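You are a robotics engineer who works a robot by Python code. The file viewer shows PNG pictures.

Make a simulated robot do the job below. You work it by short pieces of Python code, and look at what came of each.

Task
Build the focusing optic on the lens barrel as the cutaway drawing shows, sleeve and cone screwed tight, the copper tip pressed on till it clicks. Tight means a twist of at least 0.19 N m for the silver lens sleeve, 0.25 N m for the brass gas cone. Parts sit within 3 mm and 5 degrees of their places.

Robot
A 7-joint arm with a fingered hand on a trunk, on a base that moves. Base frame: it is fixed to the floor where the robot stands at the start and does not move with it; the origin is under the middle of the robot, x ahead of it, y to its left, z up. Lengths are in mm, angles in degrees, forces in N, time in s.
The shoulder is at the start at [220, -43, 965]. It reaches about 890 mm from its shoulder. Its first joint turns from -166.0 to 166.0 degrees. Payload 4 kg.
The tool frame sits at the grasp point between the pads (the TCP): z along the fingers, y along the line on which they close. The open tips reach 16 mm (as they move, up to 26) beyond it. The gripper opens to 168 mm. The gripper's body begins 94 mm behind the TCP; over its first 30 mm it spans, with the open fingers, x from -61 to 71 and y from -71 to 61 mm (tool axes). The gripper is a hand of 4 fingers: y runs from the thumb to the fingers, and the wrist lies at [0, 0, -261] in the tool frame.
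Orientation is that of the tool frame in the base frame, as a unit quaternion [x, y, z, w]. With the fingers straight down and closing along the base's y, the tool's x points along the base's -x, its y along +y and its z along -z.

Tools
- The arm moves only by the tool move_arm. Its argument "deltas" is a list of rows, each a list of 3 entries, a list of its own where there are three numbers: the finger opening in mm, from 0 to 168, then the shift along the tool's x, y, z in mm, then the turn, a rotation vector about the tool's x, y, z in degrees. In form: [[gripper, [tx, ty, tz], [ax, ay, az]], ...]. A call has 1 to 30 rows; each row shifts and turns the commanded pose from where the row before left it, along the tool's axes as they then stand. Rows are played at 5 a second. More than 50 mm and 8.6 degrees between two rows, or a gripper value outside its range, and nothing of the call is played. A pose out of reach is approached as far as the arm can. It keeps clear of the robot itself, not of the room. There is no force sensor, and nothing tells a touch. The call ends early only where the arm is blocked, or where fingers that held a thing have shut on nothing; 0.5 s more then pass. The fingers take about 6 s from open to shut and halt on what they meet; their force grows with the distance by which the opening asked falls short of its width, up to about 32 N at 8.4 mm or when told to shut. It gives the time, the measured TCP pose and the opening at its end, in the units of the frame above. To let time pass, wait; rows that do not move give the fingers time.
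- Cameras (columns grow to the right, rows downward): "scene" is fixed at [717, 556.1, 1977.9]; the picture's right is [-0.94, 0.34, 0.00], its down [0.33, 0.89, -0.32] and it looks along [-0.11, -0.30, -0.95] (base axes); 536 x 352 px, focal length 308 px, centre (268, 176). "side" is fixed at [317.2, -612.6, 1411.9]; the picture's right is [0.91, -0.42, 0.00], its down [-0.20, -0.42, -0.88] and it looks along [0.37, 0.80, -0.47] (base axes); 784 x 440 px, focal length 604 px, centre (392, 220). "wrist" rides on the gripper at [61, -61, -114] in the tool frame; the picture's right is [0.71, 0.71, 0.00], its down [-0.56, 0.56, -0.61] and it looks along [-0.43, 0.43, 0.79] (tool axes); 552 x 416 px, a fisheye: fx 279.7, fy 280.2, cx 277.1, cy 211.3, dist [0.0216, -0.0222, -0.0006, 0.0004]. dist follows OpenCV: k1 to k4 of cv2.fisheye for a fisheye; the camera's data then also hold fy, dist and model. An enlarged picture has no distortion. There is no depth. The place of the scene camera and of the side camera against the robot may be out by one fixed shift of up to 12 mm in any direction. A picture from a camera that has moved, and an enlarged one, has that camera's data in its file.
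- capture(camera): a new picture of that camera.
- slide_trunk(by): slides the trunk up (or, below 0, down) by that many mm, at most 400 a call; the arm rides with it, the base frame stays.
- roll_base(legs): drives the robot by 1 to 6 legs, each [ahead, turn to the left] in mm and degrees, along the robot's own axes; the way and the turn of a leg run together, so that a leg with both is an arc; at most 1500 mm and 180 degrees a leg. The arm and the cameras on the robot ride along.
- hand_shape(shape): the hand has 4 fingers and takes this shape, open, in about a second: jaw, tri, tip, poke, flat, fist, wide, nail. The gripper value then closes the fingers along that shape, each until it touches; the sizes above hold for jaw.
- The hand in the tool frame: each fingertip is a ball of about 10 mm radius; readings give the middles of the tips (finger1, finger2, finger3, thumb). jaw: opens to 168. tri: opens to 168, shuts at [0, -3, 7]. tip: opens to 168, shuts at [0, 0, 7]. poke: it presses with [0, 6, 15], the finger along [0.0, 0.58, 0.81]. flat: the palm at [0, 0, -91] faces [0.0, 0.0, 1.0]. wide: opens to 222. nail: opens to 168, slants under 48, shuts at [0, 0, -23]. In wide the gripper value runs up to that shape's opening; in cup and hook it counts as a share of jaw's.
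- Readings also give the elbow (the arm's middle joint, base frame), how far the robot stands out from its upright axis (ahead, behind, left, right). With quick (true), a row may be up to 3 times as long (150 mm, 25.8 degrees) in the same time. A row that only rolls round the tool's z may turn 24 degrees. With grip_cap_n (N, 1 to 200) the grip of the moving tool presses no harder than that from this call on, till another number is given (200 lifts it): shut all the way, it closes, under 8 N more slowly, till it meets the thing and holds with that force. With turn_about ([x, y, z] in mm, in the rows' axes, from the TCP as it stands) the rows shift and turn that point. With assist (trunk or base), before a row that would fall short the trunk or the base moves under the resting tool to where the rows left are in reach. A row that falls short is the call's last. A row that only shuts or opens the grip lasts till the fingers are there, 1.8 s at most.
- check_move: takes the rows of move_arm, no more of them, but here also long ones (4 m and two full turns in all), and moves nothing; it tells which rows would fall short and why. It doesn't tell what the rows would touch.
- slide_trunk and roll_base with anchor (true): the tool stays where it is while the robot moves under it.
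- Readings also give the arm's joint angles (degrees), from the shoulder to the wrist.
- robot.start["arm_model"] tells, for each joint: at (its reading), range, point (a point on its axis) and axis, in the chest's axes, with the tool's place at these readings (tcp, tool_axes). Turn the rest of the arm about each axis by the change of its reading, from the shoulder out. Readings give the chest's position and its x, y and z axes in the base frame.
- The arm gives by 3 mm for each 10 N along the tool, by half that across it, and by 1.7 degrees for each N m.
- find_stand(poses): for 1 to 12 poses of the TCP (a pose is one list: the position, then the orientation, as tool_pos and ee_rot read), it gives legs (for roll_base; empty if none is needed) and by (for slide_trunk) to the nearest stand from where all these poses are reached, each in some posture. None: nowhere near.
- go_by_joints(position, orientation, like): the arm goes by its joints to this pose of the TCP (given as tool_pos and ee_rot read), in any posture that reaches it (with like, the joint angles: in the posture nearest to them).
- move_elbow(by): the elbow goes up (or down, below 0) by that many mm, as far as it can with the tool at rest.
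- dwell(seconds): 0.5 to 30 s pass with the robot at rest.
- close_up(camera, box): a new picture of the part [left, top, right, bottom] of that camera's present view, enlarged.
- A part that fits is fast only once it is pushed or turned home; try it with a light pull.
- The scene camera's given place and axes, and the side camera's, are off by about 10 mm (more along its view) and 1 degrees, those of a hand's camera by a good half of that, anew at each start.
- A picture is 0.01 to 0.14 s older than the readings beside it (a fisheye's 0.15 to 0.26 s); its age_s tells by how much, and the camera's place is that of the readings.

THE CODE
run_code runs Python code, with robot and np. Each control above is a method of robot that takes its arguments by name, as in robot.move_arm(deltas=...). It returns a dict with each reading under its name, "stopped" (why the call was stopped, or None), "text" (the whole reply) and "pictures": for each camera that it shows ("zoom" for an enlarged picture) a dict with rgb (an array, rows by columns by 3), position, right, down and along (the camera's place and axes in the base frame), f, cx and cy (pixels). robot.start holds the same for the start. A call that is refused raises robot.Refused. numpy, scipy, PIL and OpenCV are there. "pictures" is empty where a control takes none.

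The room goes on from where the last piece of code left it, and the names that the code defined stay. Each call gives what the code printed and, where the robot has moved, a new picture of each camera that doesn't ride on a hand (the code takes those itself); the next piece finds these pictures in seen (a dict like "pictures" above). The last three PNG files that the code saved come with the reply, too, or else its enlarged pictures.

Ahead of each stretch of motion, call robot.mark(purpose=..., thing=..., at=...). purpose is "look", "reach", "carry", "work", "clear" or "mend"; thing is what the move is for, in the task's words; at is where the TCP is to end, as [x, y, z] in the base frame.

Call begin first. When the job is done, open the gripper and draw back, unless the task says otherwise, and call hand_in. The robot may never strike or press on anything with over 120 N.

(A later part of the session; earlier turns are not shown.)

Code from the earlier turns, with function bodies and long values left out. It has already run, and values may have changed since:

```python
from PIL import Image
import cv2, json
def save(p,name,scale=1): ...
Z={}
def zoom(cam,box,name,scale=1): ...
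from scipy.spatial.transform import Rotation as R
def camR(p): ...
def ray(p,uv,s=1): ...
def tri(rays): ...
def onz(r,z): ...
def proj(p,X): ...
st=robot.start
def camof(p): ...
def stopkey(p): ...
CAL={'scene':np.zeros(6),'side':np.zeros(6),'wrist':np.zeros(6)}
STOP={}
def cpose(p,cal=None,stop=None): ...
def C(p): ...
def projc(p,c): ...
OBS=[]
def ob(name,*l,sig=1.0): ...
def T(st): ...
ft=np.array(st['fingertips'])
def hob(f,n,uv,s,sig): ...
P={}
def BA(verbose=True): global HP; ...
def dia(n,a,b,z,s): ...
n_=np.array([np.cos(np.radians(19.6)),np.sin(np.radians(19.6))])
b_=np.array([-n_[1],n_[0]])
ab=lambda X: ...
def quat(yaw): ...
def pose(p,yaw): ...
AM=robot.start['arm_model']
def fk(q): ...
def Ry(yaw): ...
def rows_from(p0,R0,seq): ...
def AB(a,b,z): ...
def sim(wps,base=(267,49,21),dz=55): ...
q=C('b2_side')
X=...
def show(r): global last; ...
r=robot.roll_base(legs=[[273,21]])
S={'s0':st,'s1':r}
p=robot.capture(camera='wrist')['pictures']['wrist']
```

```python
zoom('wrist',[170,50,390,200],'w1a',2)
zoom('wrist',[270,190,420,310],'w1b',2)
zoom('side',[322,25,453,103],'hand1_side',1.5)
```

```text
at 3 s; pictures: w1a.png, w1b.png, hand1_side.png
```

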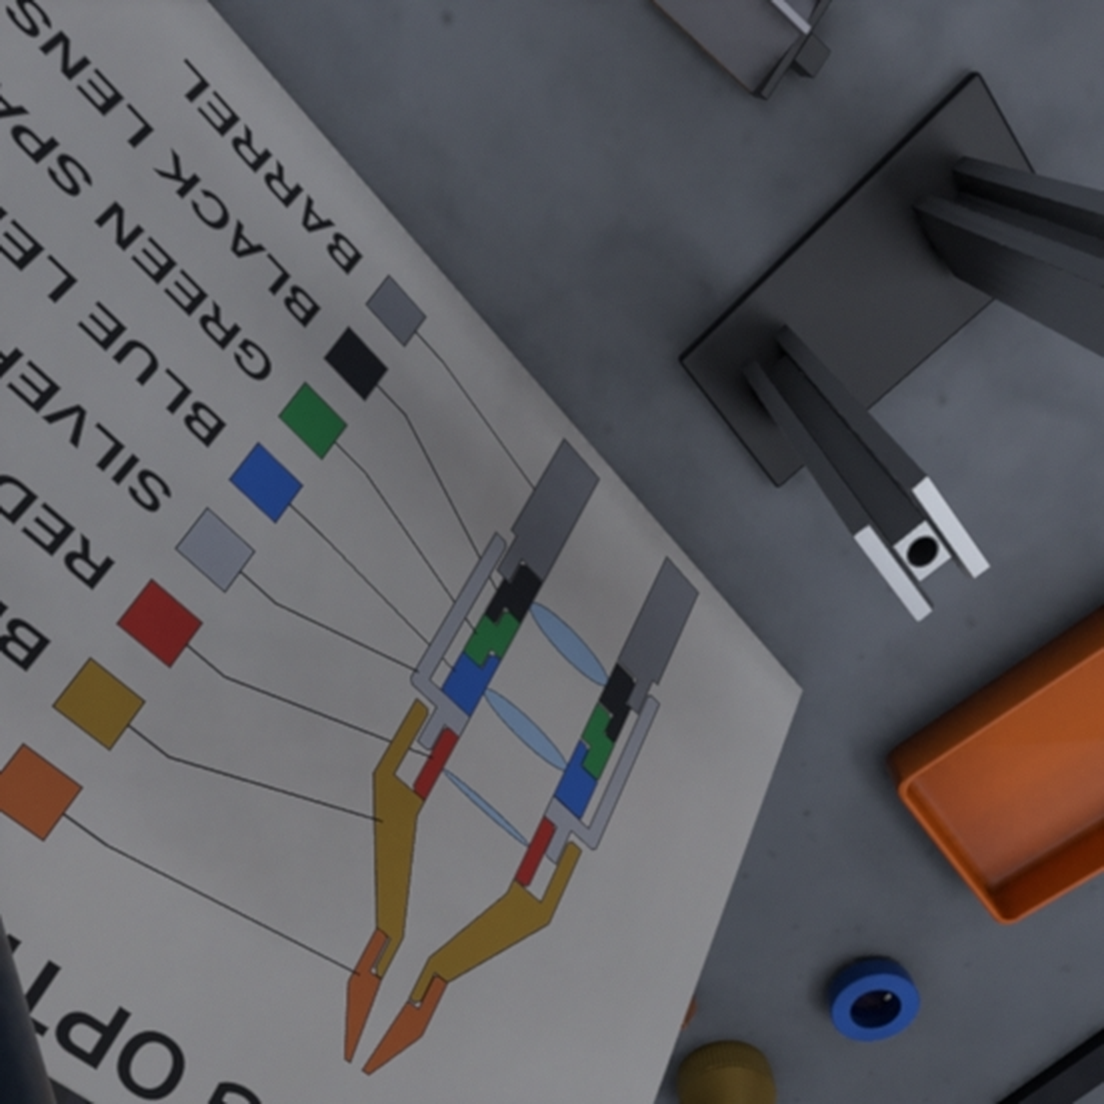

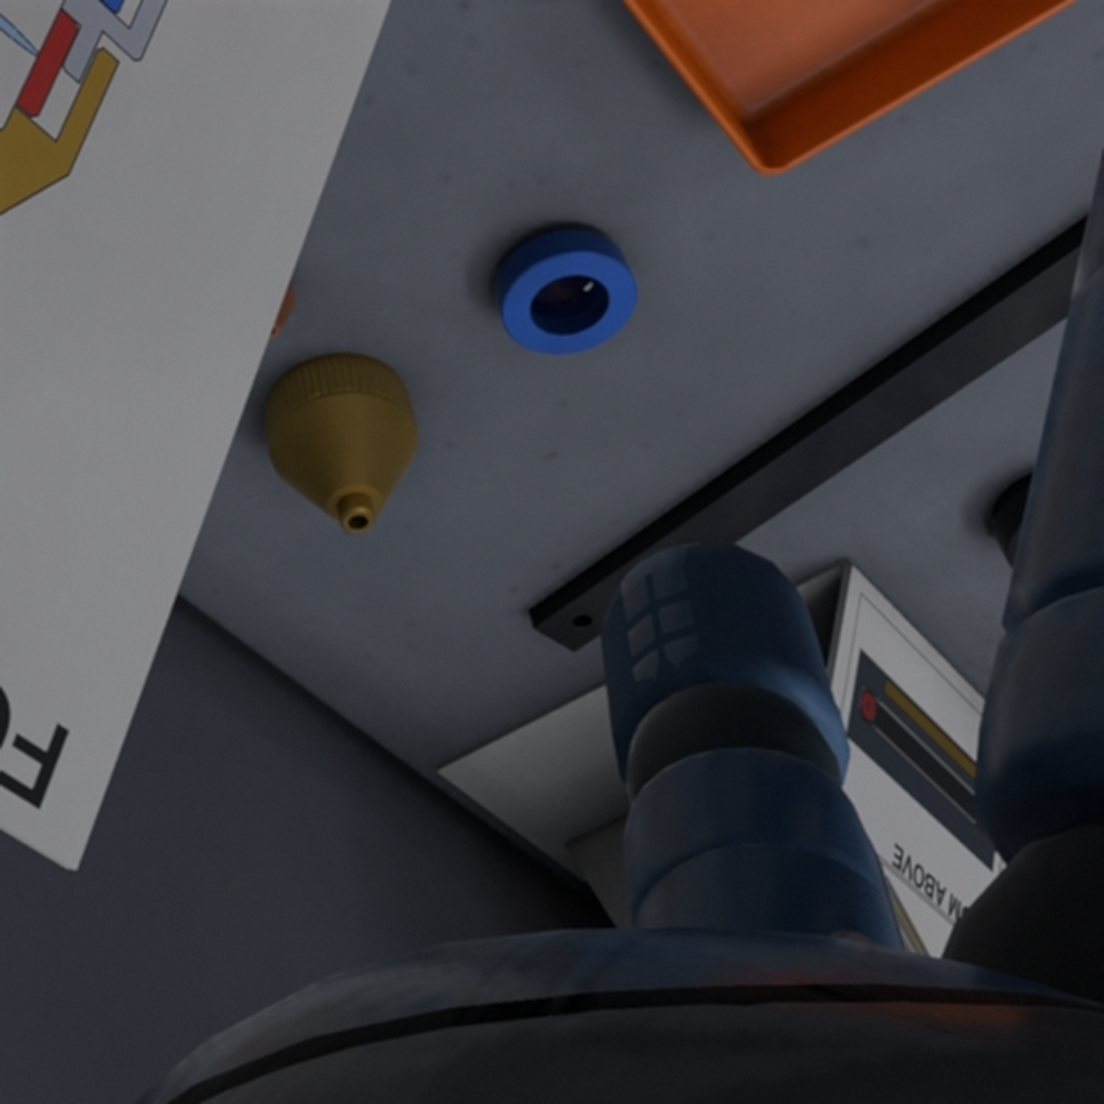

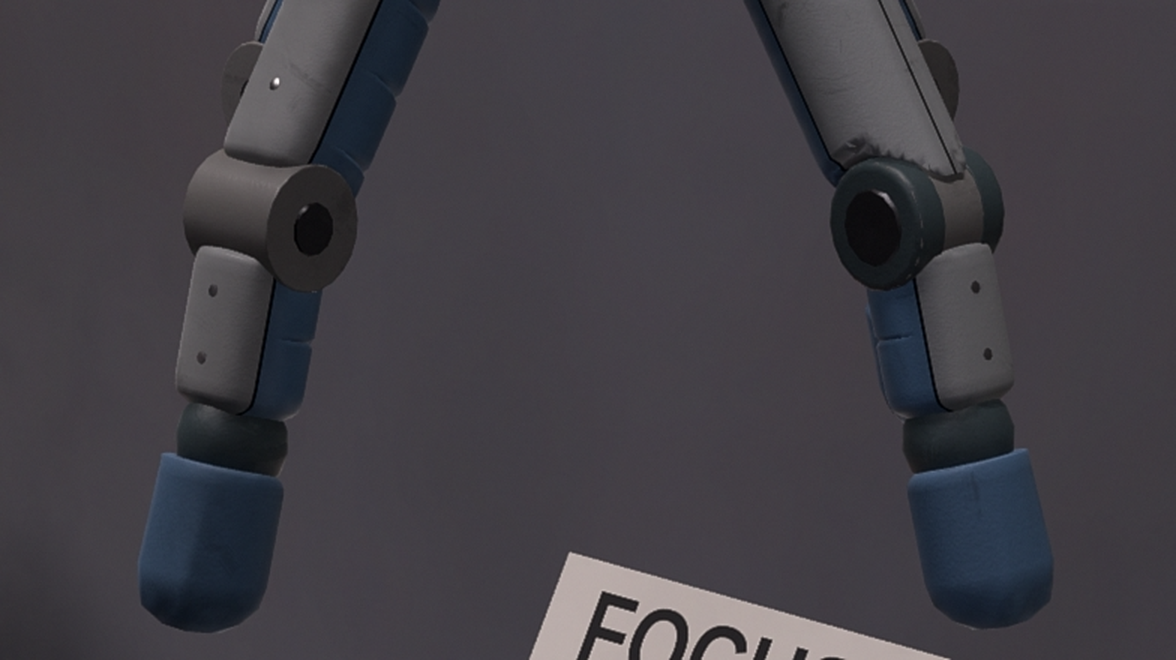

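```python
zoom('scene',[195,128,285,187],'hand1_scene',2)
zoom('side',[140,170,271,243],'green_side',1.5)
zoom('scene',[260,85,380,205],'link_scene',2)
```

```text
at 3 s; pictures: hand1_scene.png, green_side.png, link_scene.png
```

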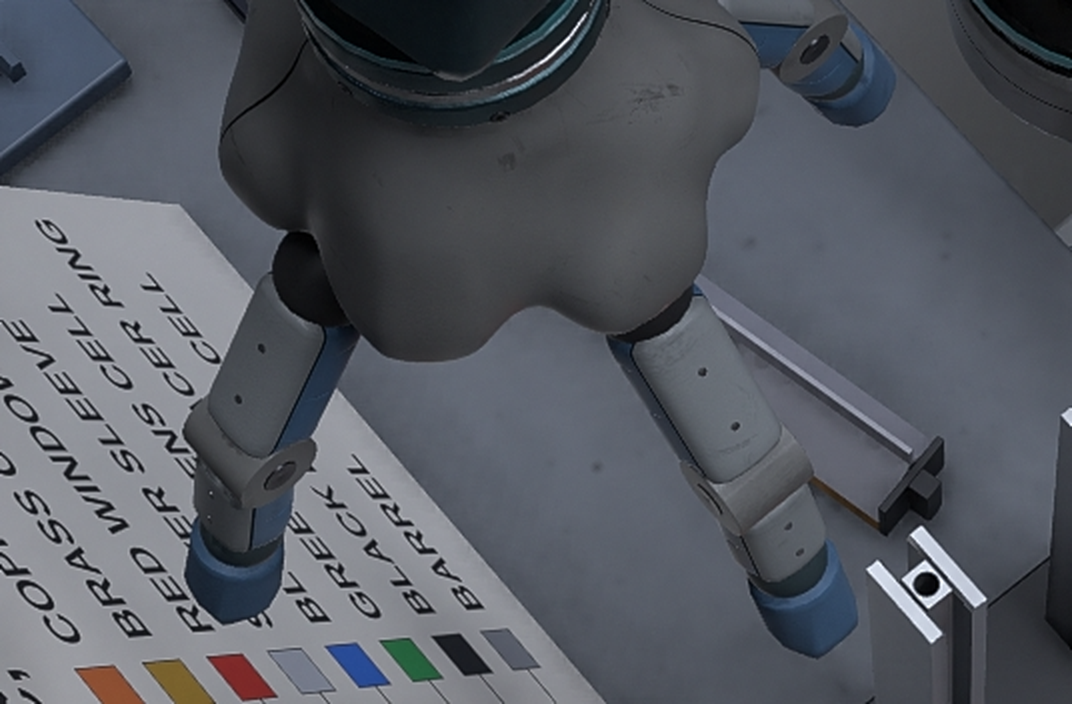

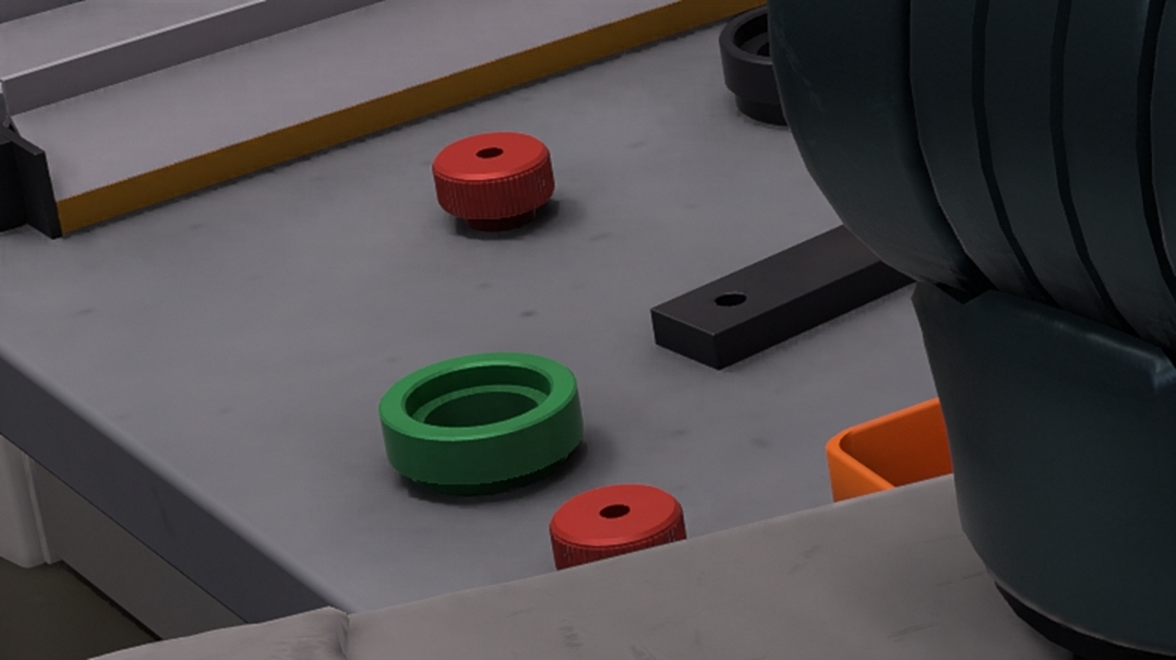

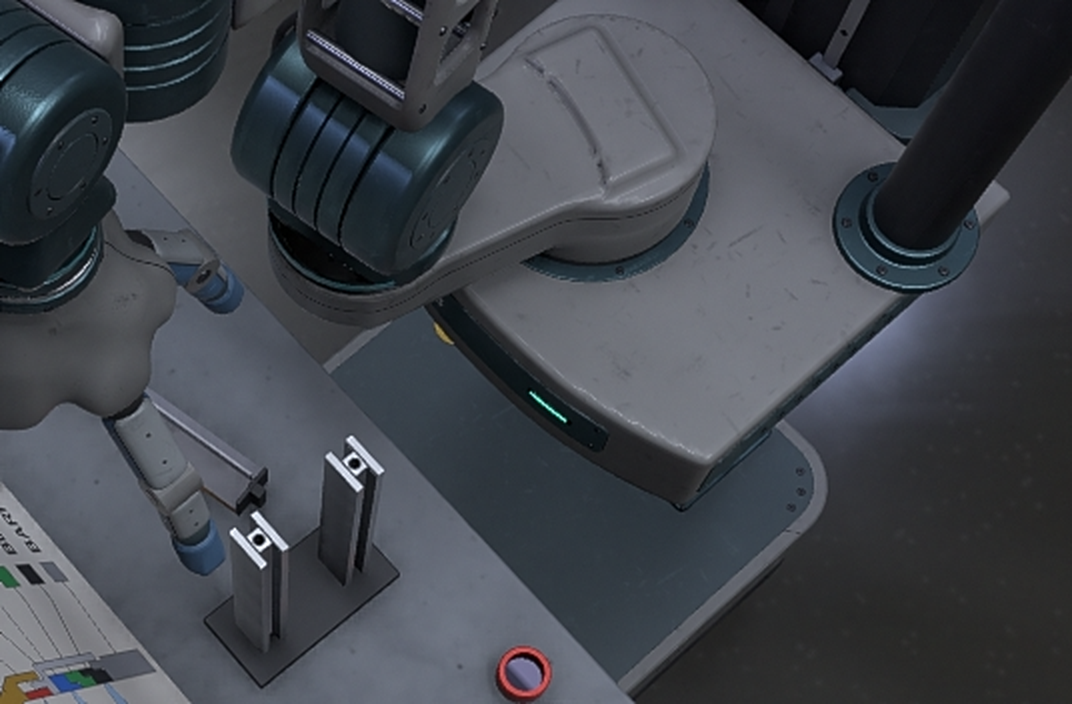

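```python
for k,uv in dict(sq_bar=(395.5,310.5),sq_blk=(356,363),sq_grn=(313,420),sq_blu=(266,482),sq_sil=(215.5,549),dr_c1=(565,439),dr_c2=(599,479),post2=(922,551),spot2=(447,17)).items(): ob(k,('w1a',uv,2))
ob('pl_c3',('w1a',(681,361),2),sig=1.5);ob('pl_c1',('w1a',(979,75),2),sig=1.5)
ob('sq_red',('w1a',(159.5,622),2),('hand1_scene',(242,677),2),('d1',(1107,124),1.5))
ob('sq_brs',('w1a',(99,703),2),('d2',(1029,399),1.5))
ob('sq_sil',('d1',(1048,274),1.5));ob('sq_blu',('d1',(990,422),1.5));ob('sq_grn',(('d1'),(933,569),1.5))
ob('sq_cop',('w1a',(33,791),2),('d2',(1088,248),1.5))
ob('blue',('w1b',(569,302),2),('p1_scene',(619,262),2))
ob('cone',('w1b',(357,521),2),('p1_scene',(372.5,472.5),2))
ob('barhole2',('w1b',(583,620),2),('b2_scene',(351,398),2),('parts_side',(860,41),1.5))
ob('board_tl',('w1b',(77,869),2),('hand1_side',(569,552),1.5),sig=1.5)
ob('green',('green_side',(478,395),1.5),('p3_scene',(802,615),2))
ob('nut2',('green_side',(489.5,152.5),1.5),('p2_scene',(770,281),2))
ob('nut1',('green_side',(614.5,511),1.5));ob('barhole',('green_side',(730.5,299),1.5))
ob('spot3',('green_side',(528,314),1.5),('p2_scene',(670,75),2))
SAMEZ=[['boltA','boltB','boltC'],['spot1','spot2','spot3'],['pl_c1','pl_c2','pl_c3'],['post1','post2'],['yel_c1','yel_c2','yel_c3'],['dr_c1','dr_c2'],['nut1','nut2'],['barhole','barhole2'],['blue','green'],['board_tl','board_tr']]
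T1=T(S['s1'])
for i,n,uv,s,sg in [(0,'hand1_side',(203,574),1.5,6),(3,'hand1_side',(988,570),1.5,6),(1,'hand1_scene',(812,612),2,4),(2,'hand1_scene',(232,580),2,4),(0,'hand1_scene',(855,88),2,4)]:
    hob(lambda hp,i=i:T1(ft[i]+[0,0,hp[3]]),n,uv,s,sg)
hob(lambda hp:T1([hp[0],-hp[1],hp[2]]),'hand1_side',(313.5,229),1.5,2.5)
hob(lambda hp:T1([hp[0],hp[1],hp[2]]),'hand1_scene',(815,48),2,1.5)
hob(lambda hp:T1([-hp[0],hp[1],hp[2]]),'hand1_scene',(280,474),2,1.5)
hob(lambda hp:T1([-hp[1],hp[0],hp[2]]),'hand1_scene',(707,497),2,2)
BA()
```

```text
cost 25.2298218536098 n 327 151
scene [-10.64   8.11  15.94   0.16  -0.98   0.65] [1.79 2.27 2.53 0.15 0.11 0.09]
side [ 5.57  9.38 -8.66  0.14 -0.22  0.01] [1.31 1.71 1.78 0.08 0.09 0.08]
wrist [-3.73  4.29 -1.3  -0.46  0.59  0.07] [0.68 1.09 1.32 0.13 0.14 0.13]
hp [ 76.22  10.49 -49.     0.14]
barhole [474.15 597.64 829.56] [1.05 1.65 1.98]
barhole2 [693.84 715.44 829.51] [1.15 2.15 1.99]
barrel_top [ 712.07 -115.41  876.47] [0.99 0.88 1.86]
black [520.32 735.06 837.95] [1.25 2.04 2.14]
blue [660.55 548.69 836.48] [1.   1.63 1.94]
board_br [787.72 -19.14 828.34] [1.68 1.98 3.51]
board_tl [ 787.94  424.7  1084.35] [1.23 2.51 1.95]
board_tr [ 929.68   30.03 1084.36] [1.19 1.27 1.96]
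boltA [666.12 -93.44 835.23] [0.91 0.9  1.92]
boltB [ 689.71 -161.48  835.29] [1.02 0.87 1.93]
boltC [ 757.63 -137.69  835.24] [1.16 0.91 1.92]
cone [747.74 577.15 874.74] [1.02 1.69 2.12]
dr_c1 [699.07 240.26 832.87] [0.85 1.05 1.85]
dr_c2 [692.83 258.37 832.87] [0.84 1.08 1.85]
green [409.75 556.38 836.54] [1.06 1.52 1.93]
nut1 [428.19 483.87 837.66] [0.95 1.36 1.92]
nut2 [433.07 691.01 837.62] [1.21 1.84 1.94]
pl_c1 [540.61 196.39 826.37] [0.81 1.02 1.86]
pl_c2 [521.2  250.9  826.36] [0.81 1.15 1.86]
pl_c3 [652.   235.05 826.35] [0.89 1.11 1.86]
post1 [ 553.99  231.52 1012.1 ] [0.51 0.71 1.6 ]
post2 [ 619.93  254.8  1012.07] [0.55 0.72 1.61]
red [473.51 342.64 837.61] [0.76 1.16 1.86]
rod1 [ 841.36  -86.27 1040.89] [1.39 1.27 2.13]
sleeve_top [999.87 -79.5  876.92] [1.5  1.07 1.93]
spot1 [506.95 321.54 819.73] [0.78 1.14 1.91]
spot2 [685.87 116.9  819.7 ] [0.92 0.92 1.91]
spot3 [430.36 631.4  819.65] [1.15 1.75 1.92]
sq_bar [732.99 177.58 851.07] [0.86 0.96 1.85]
sq_blk [747.39 182.73 877.56] [0.84 0.94 1.81]
sq_blu [776.27 193.17 930.26] [0.78 0.89 1.71]
sq_brs [ 819.76  208.87 1009.43] [0.88 1.01 1.72]
sq_cop [ 834.21  214.06 1035.88] [0.9  1.01 1.71]
sq_grn [761.78 187.9  903.87] [0.79 0.92 1.73]
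sq_red [805.28 203.47 983.09] [0.76 0.85 1.68]
sq_sil [790.78 198.31 956.6 ] [0.77 0.87 1.69]
yel_c1 [ 884.24 -309.93  834.45] [2.75 1.66 2.33]
yel_c2 [ 897.53 -305.36  834.45] [2.83 1.68 2.33]
yel_c3 [ 811.67 -125.04  834.44] [1.49 1.48 2.33]
at 3 s; pictures: none, as the robot has not moved
```

```python
from scipy.interpolate import PchipInterpolator
from scipy.ndimage import gaussian_filter1d
CMD={'p':np.array([697.9,211.3,1171.7]),'yaw':20.85,'g':168.}
def obstacles():
    pts=[]
    for k in ('post1','post2'):
        for z in np.arange(820,1013,8):
            for da in (-11,11):
                for db in (-14,14): pts.append(np.r_[P[k][:2]+da*n_+db*b_,z])
    for xy in (P['rod1'][:2],P['rod1'][:2]-243*b_):
        for z in np.arange(834,1044,8): pts.append(np.r_[xy,z])
    br,tr,tl=P['board_br'],P['board_tr'],P['board_tl']
    for s in np.linspace(0,1,40):
        for t in np.linspace(0,1,30):
            pts.append(br+(tr-br)*t+(tl-tr)*s)
            pts.append(np.array([593,733,822])+(tr-br)*t+(tl-tr)*s)
    return np.array(pts)
OB=obstacles()
def clearance(p,yaw,g,below=25):
    d=OB-p; r=np.hypot(d[:,0],d[:,1]); h=d[:,2]
    hs=np.array([-below,0,25,50,75,100,145,175,260,310]); rt=g/2+23
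    rs=np.array([rt,rt,(rt+62+g/6)/2,62+g/6,75,75,65,45,55,50])
    H=np.linspace(-below,310,60);RR=np.interp(H,hs,rs)
    dd=np.sqrt(np.maximum(r[:,None]-RR,0)**2+(h[:,None]-H)**2).min()
    a=np.radians(225+yaw);c=p+[92*np.cos(a),92*np.sin(a),128]
    return min(dd,np.linalg.norm(OB-c,axis=1).min()-25)
def plan(wps,vmax=42,wmax=8.0,smooth=25,acc=12,gfast=None):
    W=[np.r_[CMD['p'],CMD['yaw'],CMD['g']]]
    for w in wps: W.append(np.r_[np.array(w[0],float),w[1],w[2]])
    W=np.array(W)
    seg=np.maximum(np.linalg.norm(np.diff(W[:,:3],axis=0),axis=1),np.abs(np.diff(W[:,3]))*vmax/wmax)
    s=np.r_[0,np.cumsum(np.maximum(seg,1e-3))];N=max(int(s[-1]),20);ss=np.linspace(0,s[-1],N)
    D=np.stack([np.interp(ss,s,W[:,k]) for k in range(5)],1)
    if len(W)>2 and smooth:
        E=np.vstack([2*D[0]-D[:0:-1],D,2*D[-1]-D[-2::-1]]);E=gaussian_filter1d(E,smooth*N/s[-1],axis=0);D=E[N-1:2*N-1];D[0]=W[0];D[-1]=W[-1]
    l=np.r_[0,np.cumsum(np.maximum(np.linalg.norm(np.diff(D[:,:3],axis=0),axis=1),np.abs(np.diff(D[:,3]))*vmax/wmax)+1e-9)]
    for n in range(1,200):
        i=np.arange(n);v=np.minimum(np.minimum((i+.7)*acc,(n-i-.4)*acc),vmax)
        if v.sum()>=l[-1]:break
    t=np.cumsum(v)*l[-1]/v.sum()
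    return np.stack([np.interp(t,l,D[:,k]) for k in range(5)],1)
def torows(Q): return rows_from(CMD['p'],Ry(CMD['yaw']),[(q[:3],Ry(q[3]),q[4]) for q in Q])
def check(Q,below=25):
    c=[clearance(q[:3],q[3],max(q[4],0),below) for q in Q];print(len(Q),'rows; clearance',np.round(c).astype(int).tolist())
    t=robot.check_move(deltas=torows(Q[:30]))['text'];print(t.split('\n')[0][:300]);return min(c),t.startswith('every row')
def run(Q,**kw):
    Q=np.atleast_2d(np.array(Q,float))
    for i in range(0,len(Q),30):
        q=Q[i:i+30];r=robot.move_arm(deltas=torows(q),**kw)
        CMD.update(p=q[-1,:3].copy(),yaw=q[-1,3],g=q[-1,4]);show(r);print('  cmd',CMD,'meas-cmd',np.array(r['tool_pos'])-CMD['p'])
        if r['stopped']: print(r['text']);raise RuntimeError('stopped')
    return r
def wcap(name,scale=2):
    p=robot.capture(camera='wrist')['pictures']['wrist'];Z[name]=p;S[name]=last;save(p,name+'.png',scale);return p
bk=P['black']
Q=plan([([630,400,1130],5,120),([540,670,1010],-20,70),([bk[0],bk[1],915],-25,66)])
c,ok=check(Q)
if ok and c>10:
    robot.mark(purpose='reach',thing='black lens cell',at=[520,735,843])
    run(Q);wcap('w2')
```

```text
19 rows; clearance [79, 78, 76, 75, 75, 74, 77, 85, 100, 122, 150, 150, 127, 106, 86, 68, 55, 48, 45]
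every row is in reach
t 7.7 stopped None pos [519.2, 732.6, 914.9] yaw,ry,rx [-24.82   0.02  -0.11] w 66.1
  tips [[42.7, 0.0, 6.8], [-0.2, 42.4, 7.3], [-42.1, 0.1, 6.6], [0.0, -43.4, 7.5]] q [-44.6, -11.3, 56.6, 48.2, 0.4, 75.1, 11.1] base [272.5, 46.3, 20.8] chest [272.0, 49.2, 1099.9]
  cmd {'p': array([520.32, 735.06, 915.  ]), 'yaw': np.float64(-25.0), 'g': np.float64(66.0)} meas-cmd [-1.12 -2.46 -0.1 ]
at 8 s; pictures: scene, side, w2.png
```

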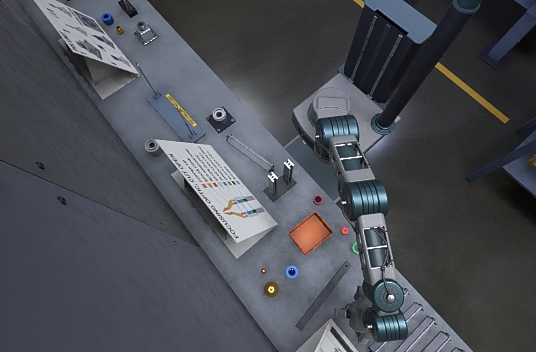

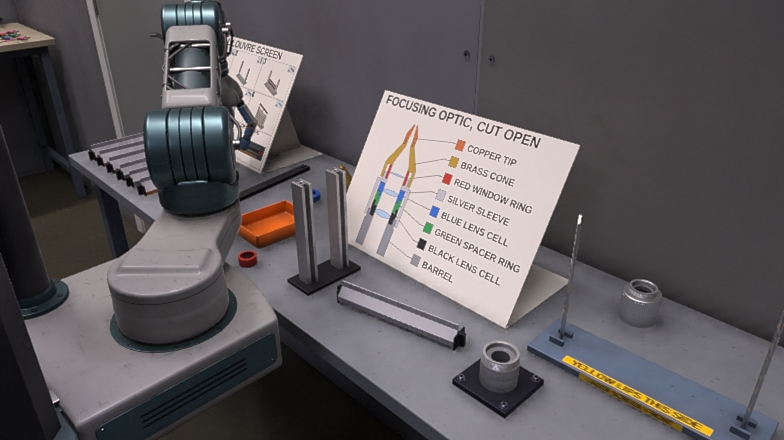

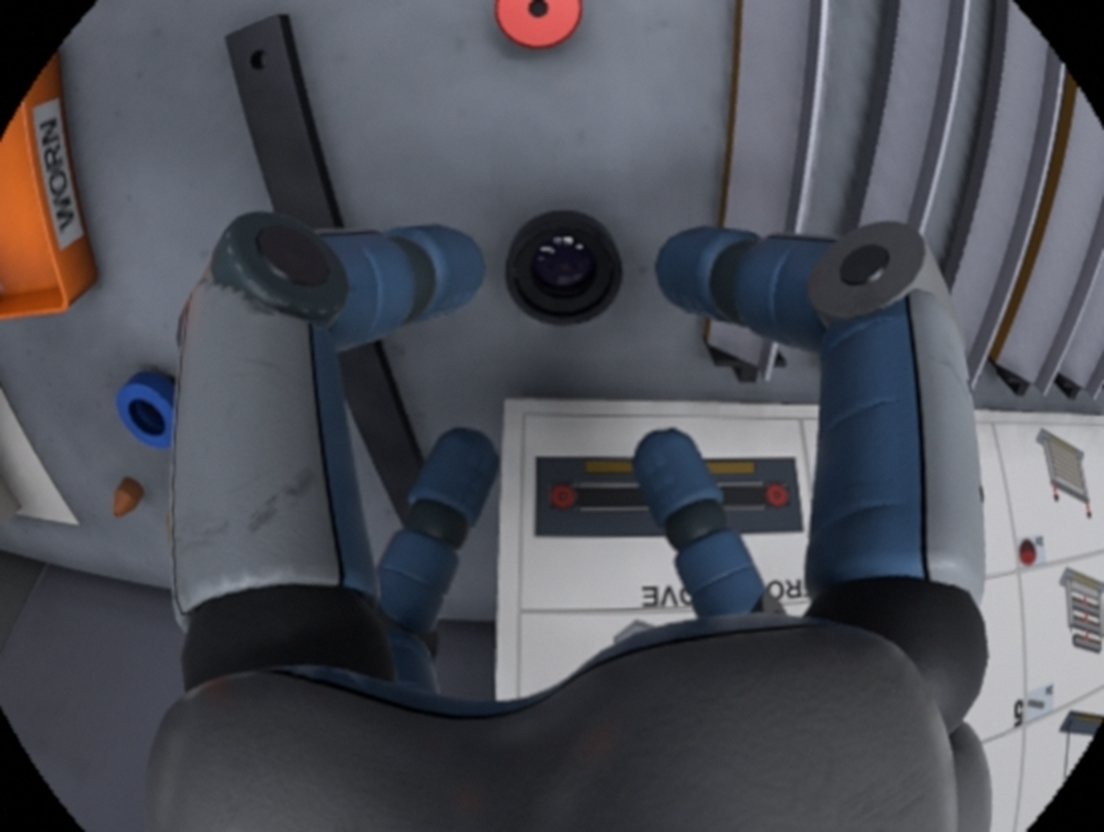

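```python
def wz(name,X,half=45,scale=2,cam='wrist'):
    base=robot.capture(camera=cam)['pictures'][cam]
    u,v=proj(C(base),np.array(X,float))[0]
    hy=half*(1 if cam=='wrist' else base['rgb'].shape[0]/base['rgb'].shape[1])
    H,W=base['rgb'].shape[:2]
    S[name]=last
    return zoom(cam,[max(u-half,0),max(v-hy,0),min(u+half,W),min(v+hy,H)],name,scale)
def circ(c,r,n=120,ax=None):
    t=np.linspace(0,2*np.pi,n,endpoint=False);X=np.stack([r*np.cos(t),r*np.sin(t),0*t],1)
    if ax is not None: X=R.from_rotvec([ax[0],ax[1],0],degrees=True).apply(X)
    return X+np.array(c,float)
def overlay(name,circles,out=None,scale=2,pts=None):
    q=C(name);im=cv2.resize(np.asarray(q['rgb']).astype(np.uint8),None,fx=scale,fy=scale,interpolation=cv2.INTER_CUBIC)
    im=(255*(im/255.)**0.7).astype(np.uint8)
    for c in circles:
        X=circ(c[0],c[1],72,c[2] if len(c)>2 else None)
        for u,v in proj(q,X)*scale: cv2.circle(im,(int((u-.5)*16),int((v-.5)*16)),18,(255,255,0),-1,cv2.LINE_AA,4)
    if pts is not None:
        for u,v in np.array(pts)*scale: cv2.circle(im,(int((u-.5)*16),int((v-.5)*16)),18,(255,0,255),-1,cv2.LINE_AA,4)
    Image.fromarray(im).save((out or name)+'.png')
wz('w2a',P['black']);overlay('w2a',[(P['black'],21.8)])
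zoom('wrist',[100,0,300,80],'w2b',2);overlay('w2b',[(P['nut2'],3),(P['barhole'],3)])
zoom('wrist',[30,175,110,270],'w2c',2);overlay('w2c',[(P['blue'],21.8)])
```

```text
at 8 s; pictures: w2a.png, w2b.png, w2c.png
```

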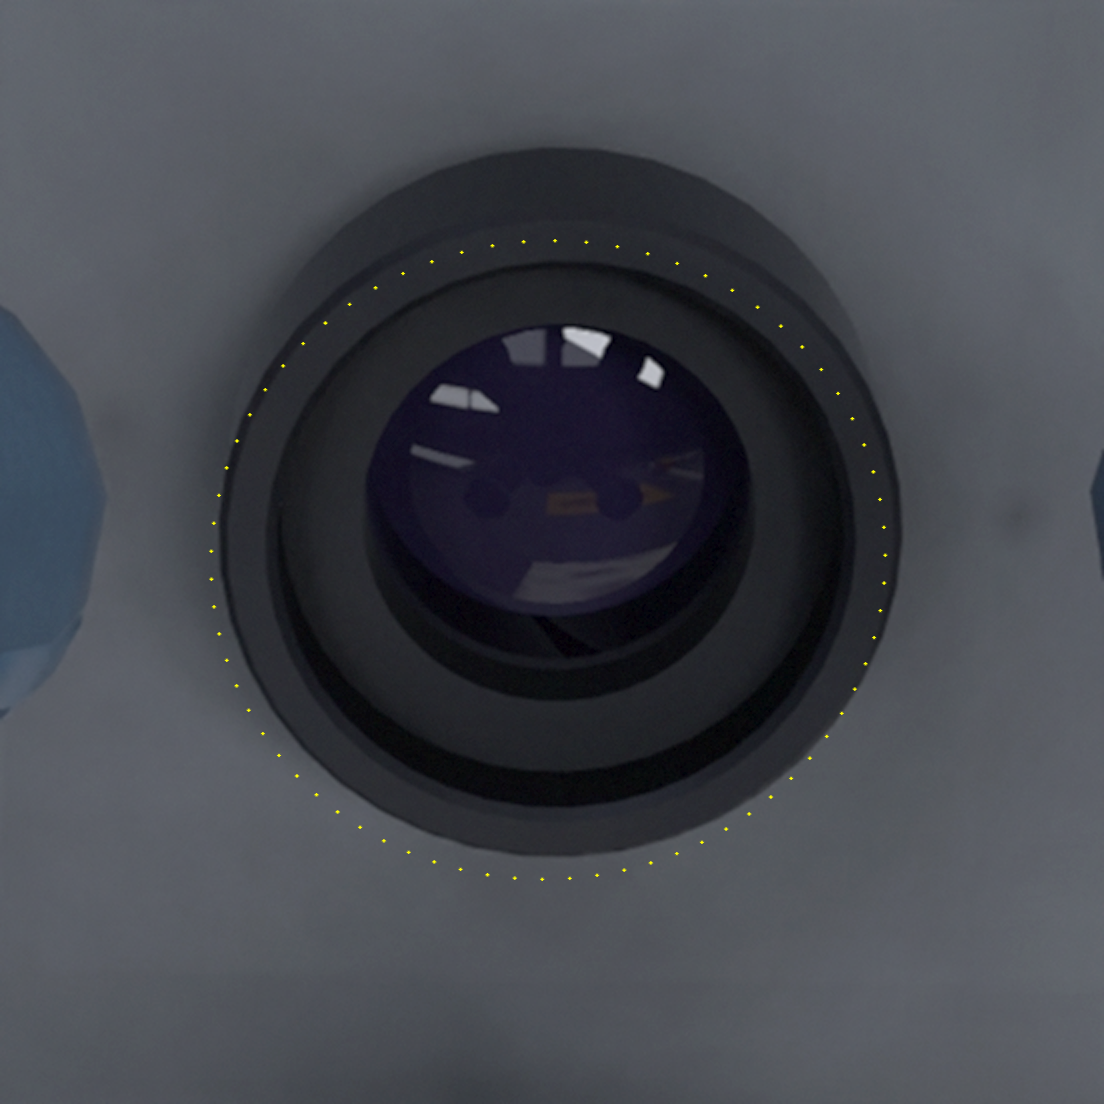

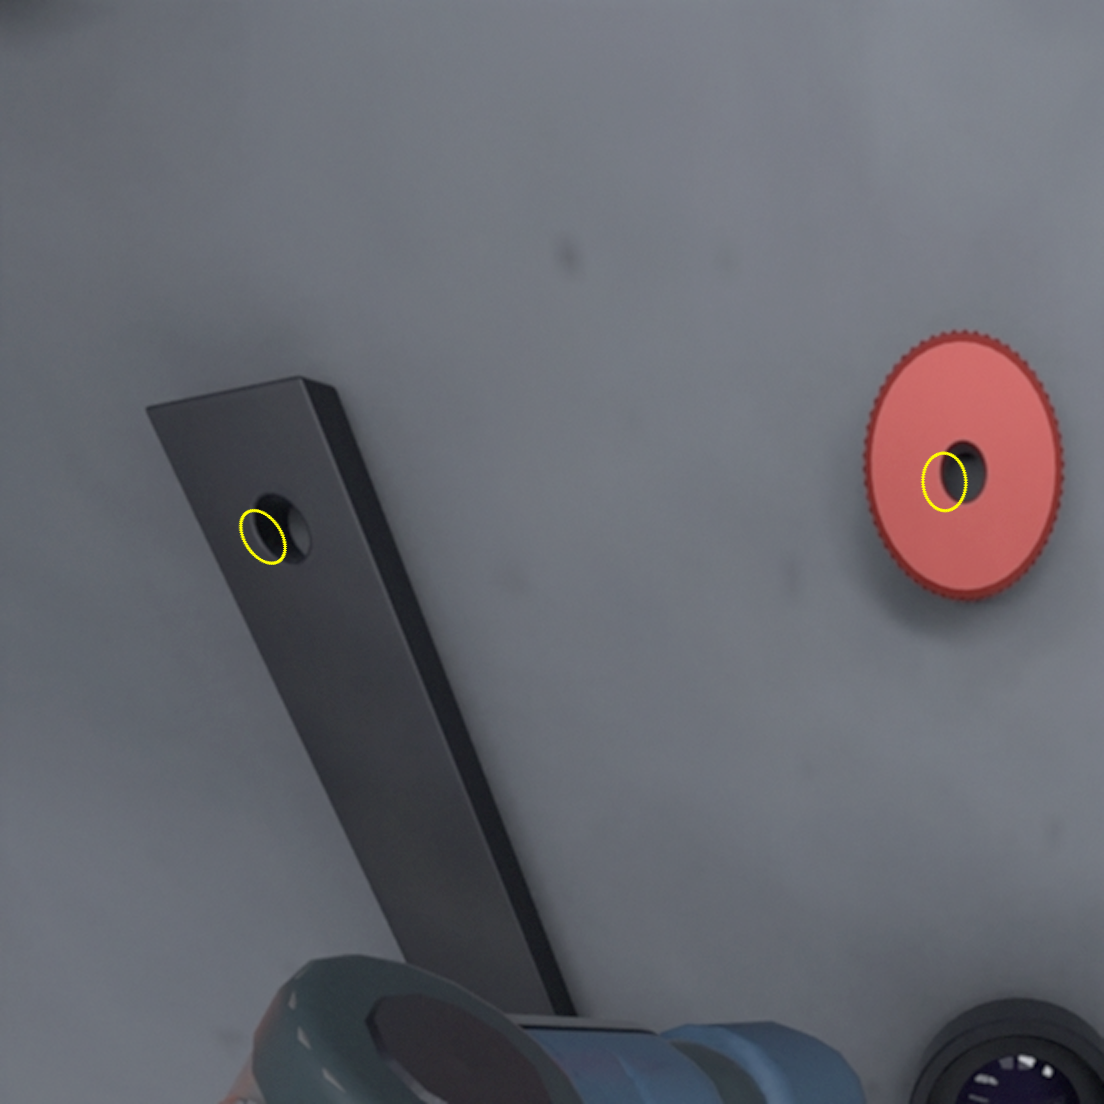

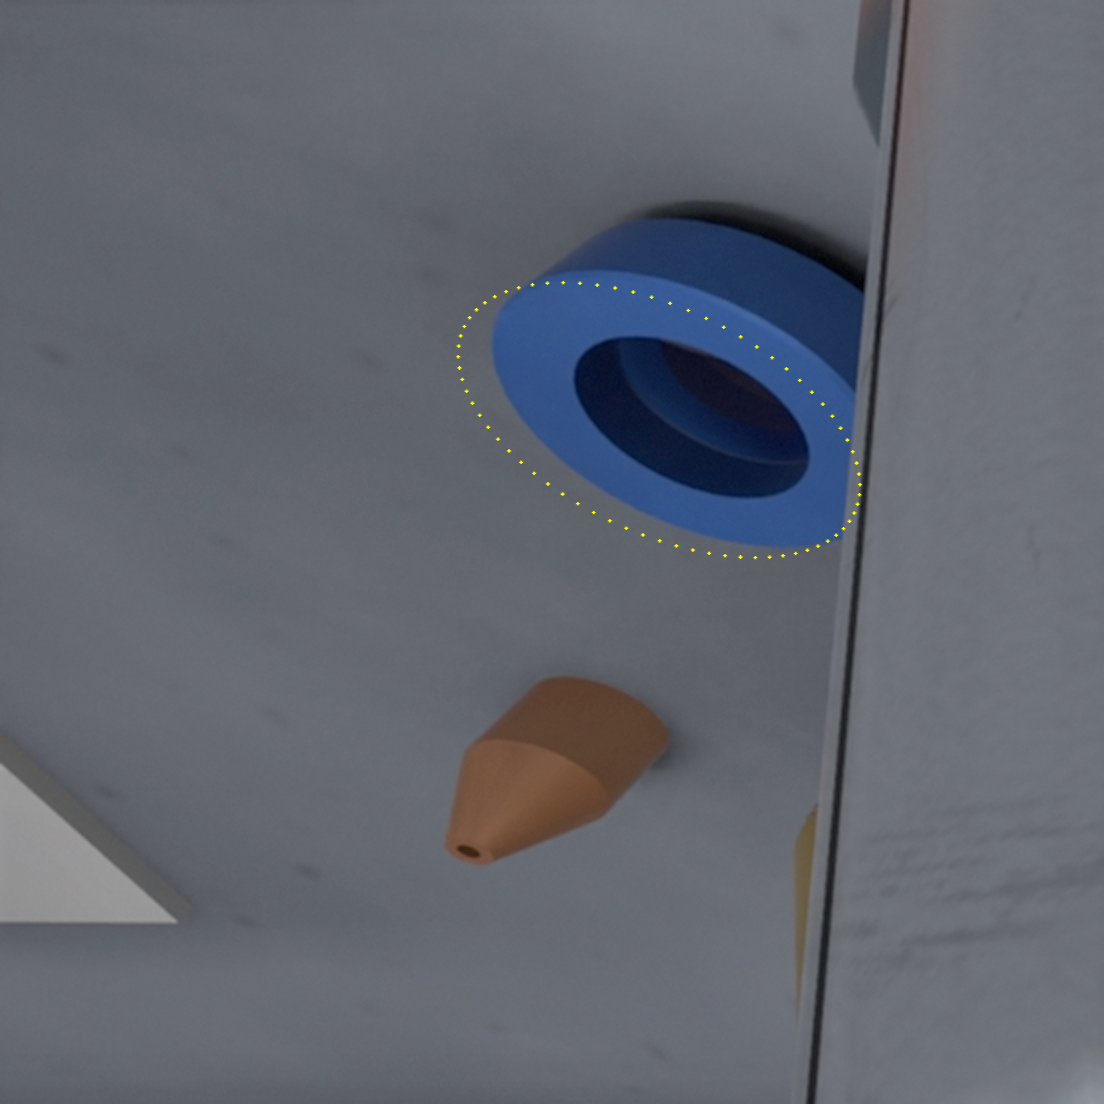

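```python
S['w0']=S['s0'];S['w1']=S['s1']
for k in ('w0','w1','w2'):
    s=S[k];Rt=R.from_quat(s['ee_rot']);print(Rt.inv().apply(Z[k]['position']-np.array(s['tool_pos'])),(Rt.inv()*R.from_matrix(camR(Z[k]))).as_rotvec(degrees=True))
    t,M,_=fk(s['joint angles']);A=np.array(s['chest axes']).T;print('  fk',A@t+s['chest position']-np.array(s['tool_pos']))
def obc(name,pic,uv,s,r,sig=1.0,c=None):
    q=C(pic);c=P[name] if c is None else c;e=proj(q,circ(c,r));ec=(e.max(0)+e.min(0))/2
    ob(name,(pic,np.array(uv)/s-ec+proj(q,c)[0],1),sig=sig)
obc('black','w2a',(560.5,538),2,21.8,1.5)
obc('blue','w2c',(691.5,417),2,13,1.5)
ob('nut2',('w2b',(963,472),2));ob('barhole',('w2b',(283,528),2));ob('spot3',('w2b',(569,257),2),sig=1.5)
ob('tip',('w2c',(469,851),2),('p1_scene',(280.5,251),2))
ob('spot4',('w2c',(306,871),2),('p1_scene',(157,425),2),sig=1.5);SAMEZ[1].append('spot4')
T2=T(S['w2']);ft2=np.array([[42.7,0,7],[0,42.7,7],[-42.7,0,7],[0,-42.7,7]])
for i,uv in enumerate([(700,270),(668,462),(464,461),(442,265)]): hob(lambda hp,i=i:T2(ft2[i]+[0,0,hp[3]]),'w2',uv,2,2)
BA();print(STOP)
```

```text
[  59.73  -62.   -112.78] [-36.05 -15.13  43.29]
  fk [-1.87 -0.45 -1.18]
[  60.59  -60.76 -114.  ] [-35.86 -14.77  43.36]
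  fk [-0.93 -1.37 -0.34]
[  61.17  -60.82 -112.61] [-36.07 -14.83  43.25]
  fk [-0.64 -0.16  0.16]
cost 264.0521651279588 n 360 163
scene [-11.27   7.57  14.66   0.11  -0.93   0.6 ] [1.59 1.68 1.68 0.09 0.1  0.05]
side [ 6.58  8.96 -9.86  0.08 -0.29  0.07] [0.78 1.64 1.35 0.07 0.05 0.08]
wrist [-5.48  5.42 -0.96 -0.25  0.84  0.2 ] [0.63 1.05 1.3  0.12 0.11 0.11]
hp [ 76.2   10.43 -49.03   0.18]
  big black p2_scene [280.5 276.5] [-2.37 -2.89]
  big green green_side [318.67 263.33] [0.31 2.67]
  big spot4 w2c [153.  435.5] [ 2.22 -2.93]
  big spot4 p1_scene [ 78.5 212.5] [-20.63 -86.09]
  big hand w0 [139.5  69. ] [1.94 0.85]
barhole [473.17 599.08 828.52] [0.58 0.65 1.68]
barhole2 [693.19 716.82 828.46] [0.77 0.9  1.7 ]
barrel_top [ 712.2  -115.44  875.49] [0.72 0.74 1.68]
black [519.58 734.59 837.9 ] [0.68 0.66 1.84]
blue [659.65 550.79 834.37] [0.75 0.7  1.71]
board_br [787.8  -18.99 827.14] [1.5  1.87 3.4 ]
board_tl [ 788.33  425.49 1083.61] [1.09 2.21 1.9 ]
board_tr [ 930.15   30.08 1083.61] [0.92 1.14 1.91]
boltA [666.12 -93.39 834.13] [0.68 0.73 1.67]
boltB [ 689.81 -161.57  834.19] [0.74 0.73 1.67]
boltC [ 757.78 -137.77  834.12] [0.81 0.75 1.67]
cone [747.37 578.23 873.52] [0.73 0.79 2.01]
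dr_c1 [698.73 240.72 831.88] [0.65 0.62 1.66]
dr_c2 [692.48 258.87 831.89] [0.64 0.62 1.66]
green [408.72 557.95 834.74] [0.65 0.94 1.72]
nut1 [427.29 484.64 837.05] [0.57 0.71 1.69]
nut2 [432.02 692.15 837.  ] [0.61 0.62 1.71]
pl_c1 [539.97 196.63 825.7 ] [0.73 0.76 1.68]
pl_c2 [520.64 251.38 825.68] [0.7  0.84 1.68]
pl_c3 [651.54 235.42 825.66] [0.74 0.74 1.68]
post1 [ 553.9   231.74 1011.88] [0.43 0.54 1.57]
post2 [ 620.02  255.17 1011.82] [0.46 0.48 1.58]
red [472.78 343.25 837.  ] [0.55 0.73 1.67]
rod1 [ 841.7  -86.2 1040. ] [1.23 1.19 2.09]
sleeve_top [1000.41  -79.42  875.56] [0.97 0.8  1.76]
spot1 [506.23 321.89 819.55] [0.6  0.68 1.66]
spot2 [685.39 117.14 819.54] [0.74 0.61 1.67]
spot3 [429.38 632.65 819.4 ] [0.63 0.68 1.67]
spot4 [796.11 469.93 819.79] [2.98 1.8  1.68]
sq_bar [732.79 177.94 850.06] [0.65 0.59 1.69]
sq_blk [747.27 183.1  876.58] [0.63 0.57 1.68]
sq_blu [776.3  193.55 929.36] [0.55 0.55 1.62]
sq_brs [ 820.05  209.35 1008.59] [0.67 0.75 1.66]
sq_cop [ 834.55  214.52 1035.08] [0.69 0.76 1.66]
sq_grn [761.74 188.27 902.93] [0.56 0.56 1.62]
sq_red [805.44 203.84 982.28] [0.53 0.54 1.62]
sq_sil [790.87 198.69 955.72] [0.54 0.54 1.61]
tip [752.15 513.27 840.03] [0.8  0.71 1.88]
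yel_c1 [ 885.03 -309.92  832.74] [2.54 1.5  2.14]
yel_c2 [ 898.32 -305.32  832.74] [2.61 1.52 2.14]
yel_c3 [ 811.91 -125.19  832.74] [1.22 1.36 2.13]
{(np.float64(394.2), np.float64(-62.1), np.float64(1230.4)): array([ 0.84, -0.09, -0.21, -0.03, -0.01, -0.06]), (np.float64(662.7), np.float64(132.9), np.float64(1285.6)): array([-0.07, -0.35, -0.11, -0.11, -0.05, -0.03]), (np.float64(438.2), np.float64(703.3), np.float64(1027.6)): array([-0.84,  0.56,  0.32,  0.14,  0.1 ,  0.11])}
at 8 s; pictures: none, as the robot has not moved
```

```python
OBS[:]=[o for o in OBS if o[0]!='spot4' and not(o[0]=='black' and o[1]=='p2_scene')];SAMEZ[1].remove('spot4');P.pop('spot4')
ob('black',('p2_scene',(557,547),2))
MOUNT_T=np.array([60.8,-60.9,-113.6]);MOUNT_R=R.from_rotvec([-36.0,-14.91,43.3],degrees=True)
STATE={stopkey(Z[k]):S[k] for k in ('w0','w1','w2')}
def cpose(p,cal=None,stop=None):
    cal=cal or CAL; stop=STOP if stop is None else stop
    if '_o' not in p:
        p['_R']=camR(p); p['_c']=camof(p); p['_k']=stopkey(p); p['_o']=np.array(p['position'],float)
        if p['_c']=='wrist':
            s=STATE.setdefault(p['_k'],last);Rt=R.from_quat(s['ee_rot']);o2=np.array(s['tool_pos'])+Rt.apply(MOUNT_T)
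            if np.linalg.norm(o2-p['_o'])<5:
                p['_o']=(p['_o']+o2)/2;p['_R']=R.concatenate([Rt*MOUNT_R,R.from_matrix(p['_R'])]).mean().as_matrix()
            else: print('state mismatch',o2,p['_o'])
    c=cal[p['_c']]; R0=p['_R']
    if p['_c']=='wrist' and p['_k'] in stop: c=c+stop[p['_k']]
    return p['_o']+R0@c[:3], R0@cv2.Rodrigues(np.radians(c[3:]))[0]
_zoom=zoom
def zoom(cam,box,name,scale=1):
    p=_zoom(cam,box,name,scale);cpose(p);return p
BA();print(list(STOP.values()))
overlay('w2a',[(P['black'],21.8),(P['black']-[0,0,6],13),(P['black']-[0,0,12],21.8)])
overlay('green_side',[(P['green'],21.8),(P['green']-[0,0,12],21.8)],scale=1.5)
overlay('barrel_side',[(P['barrel_top'],24.1),(P['barrel_top']-[0,0,8],13),(P['barrel_top']-[0,0,47],26)],scale=1.5)
```

```text
cost 28.85318538186761 n 355 160
scene [-10.13   7.12  15.     0.09  -1.01   0.64] [1.54 1.65 1.65 0.09 0.09 0.05]
side [ 5.87  9.26 -9.51  0.12 -0.23  0.01] [0.75 1.62 1.32 0.07 0.05 0.08]
wrist [-4.68  4.59 -0.8  -0.46  0.57  0.07] [0.55 1.03 1.29 0.11 0.11 0.1 ]
hp [ 76.22  10.46 -48.99   0.13]
barhole [473.92 598.46 828.85] [0.55 0.61 1.65]
barhole2 [693.96 716.53 828.8 ] [0.74 0.85 1.68]
barrel_top [ 712.55 -115.35  875.81] [0.7  0.73 1.67]
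black [520.47 733.93 838.18] [0.62 0.6  1.77]
blue [660.81 549.62 835.91] [0.69 0.63 1.66]
board_br [788.27 -19.   827.61] [1.49 1.87 3.39]
board_tl [ 788.22  424.9  1084.14] [1.09 2.21 1.89]
board_tr [ 930.18   30.04 1084.15] [0.91 1.14 1.9 ]
boltA [666.53 -93.33 834.45] [0.66 0.71 1.65]
boltB [ 690.19 -161.47  834.51] [0.72 0.72 1.65]
boltC [ 758.2  -137.65  834.46] [0.79 0.73 1.65]
cone [747.97 577.95 874.19] [0.71 0.76 1.99]
dr_c1 [699.37 240.65 832.2 ] [0.63 0.6  1.65]
dr_c2 [693.12 258.78 832.21] [0.62 0.6  1.65]
green [409.55 557.02 835.97] [0.6  0.78 1.66]
nut1 [428.02 484.44 837.08] [0.55 0.69 1.66]
nut2 [432.86 691.79 837.03] [0.58 0.58 1.68]
pl_c1 [540.73 196.74 825.71] [0.7  0.74 1.66]
pl_c2 [521.27 251.3  825.7 ] [0.69 0.82 1.66]
pl_c3 [652.25 235.43 825.69] [0.72 0.73 1.66]
post1 [ 554.09  231.73 1011.87] [0.42 0.53 1.56]
post2 [ 620.18  255.02 1011.82] [0.45 0.47 1.57]
red [473.46 343.09 837.04] [0.53 0.72 1.66]
rod1 [ 841.82  -86.24 1040.58] [1.22 1.19 2.07]
sleeve_top [1000.72  -79.44  876.27] [0.94 0.78 1.74]
spot1 [506.97 322.03 819.06] [0.59 0.67 1.64]
spot2 [686.22 117.18 819.01] [0.71 0.59 1.65]
spot3 [430.15 632.26 818.97] [0.6  0.64 1.64]
sq_bar [733.36 177.91 850.42] [0.63 0.58 1.68]
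sq_blk [747.76 183.04 876.97] [0.61 0.56 1.67]
sq_blu [776.64 193.45 929.79] [0.53 0.53 1.61]
sq_brs [ 820.14  209.09 1009.11] [0.66 0.74 1.65]
sq_cop [ 834.57  214.25 1035.6 ] [0.69 0.75 1.65]
sq_grn [762.14 188.19 903.34] [0.55 0.54 1.61]
sq_red [805.66 203.71 982.72] [0.52 0.53 1.61]
sq_sil [791.15 198.57 956.17] [0.52 0.52 1.6 ]
tip [752.29 512.66 844.13] [0.78 0.66 1.81]
yel_c1 [ 885.01 -310.24  833.71] [2.52 1.48 2.12]
yel_c2 [ 898.31 -305.66  833.71] [2.59 1.5  2.12]
yel_c3 [ 812.3  -124.98  833.7 ] [1.2  1.36 2.12]
[array([0.26, 0.01, 0.13, 0.02, 0.02, 0.  ]), array([ 0.03, -0.33, -0.46,  0.01,  0.06,  0.01]), array([-0.36,  0.39,  0.3 , -0.04, -0.06, -0.01])]
at 8 s; pictures: w2a.png, green_side.png, barrel_side.png
```

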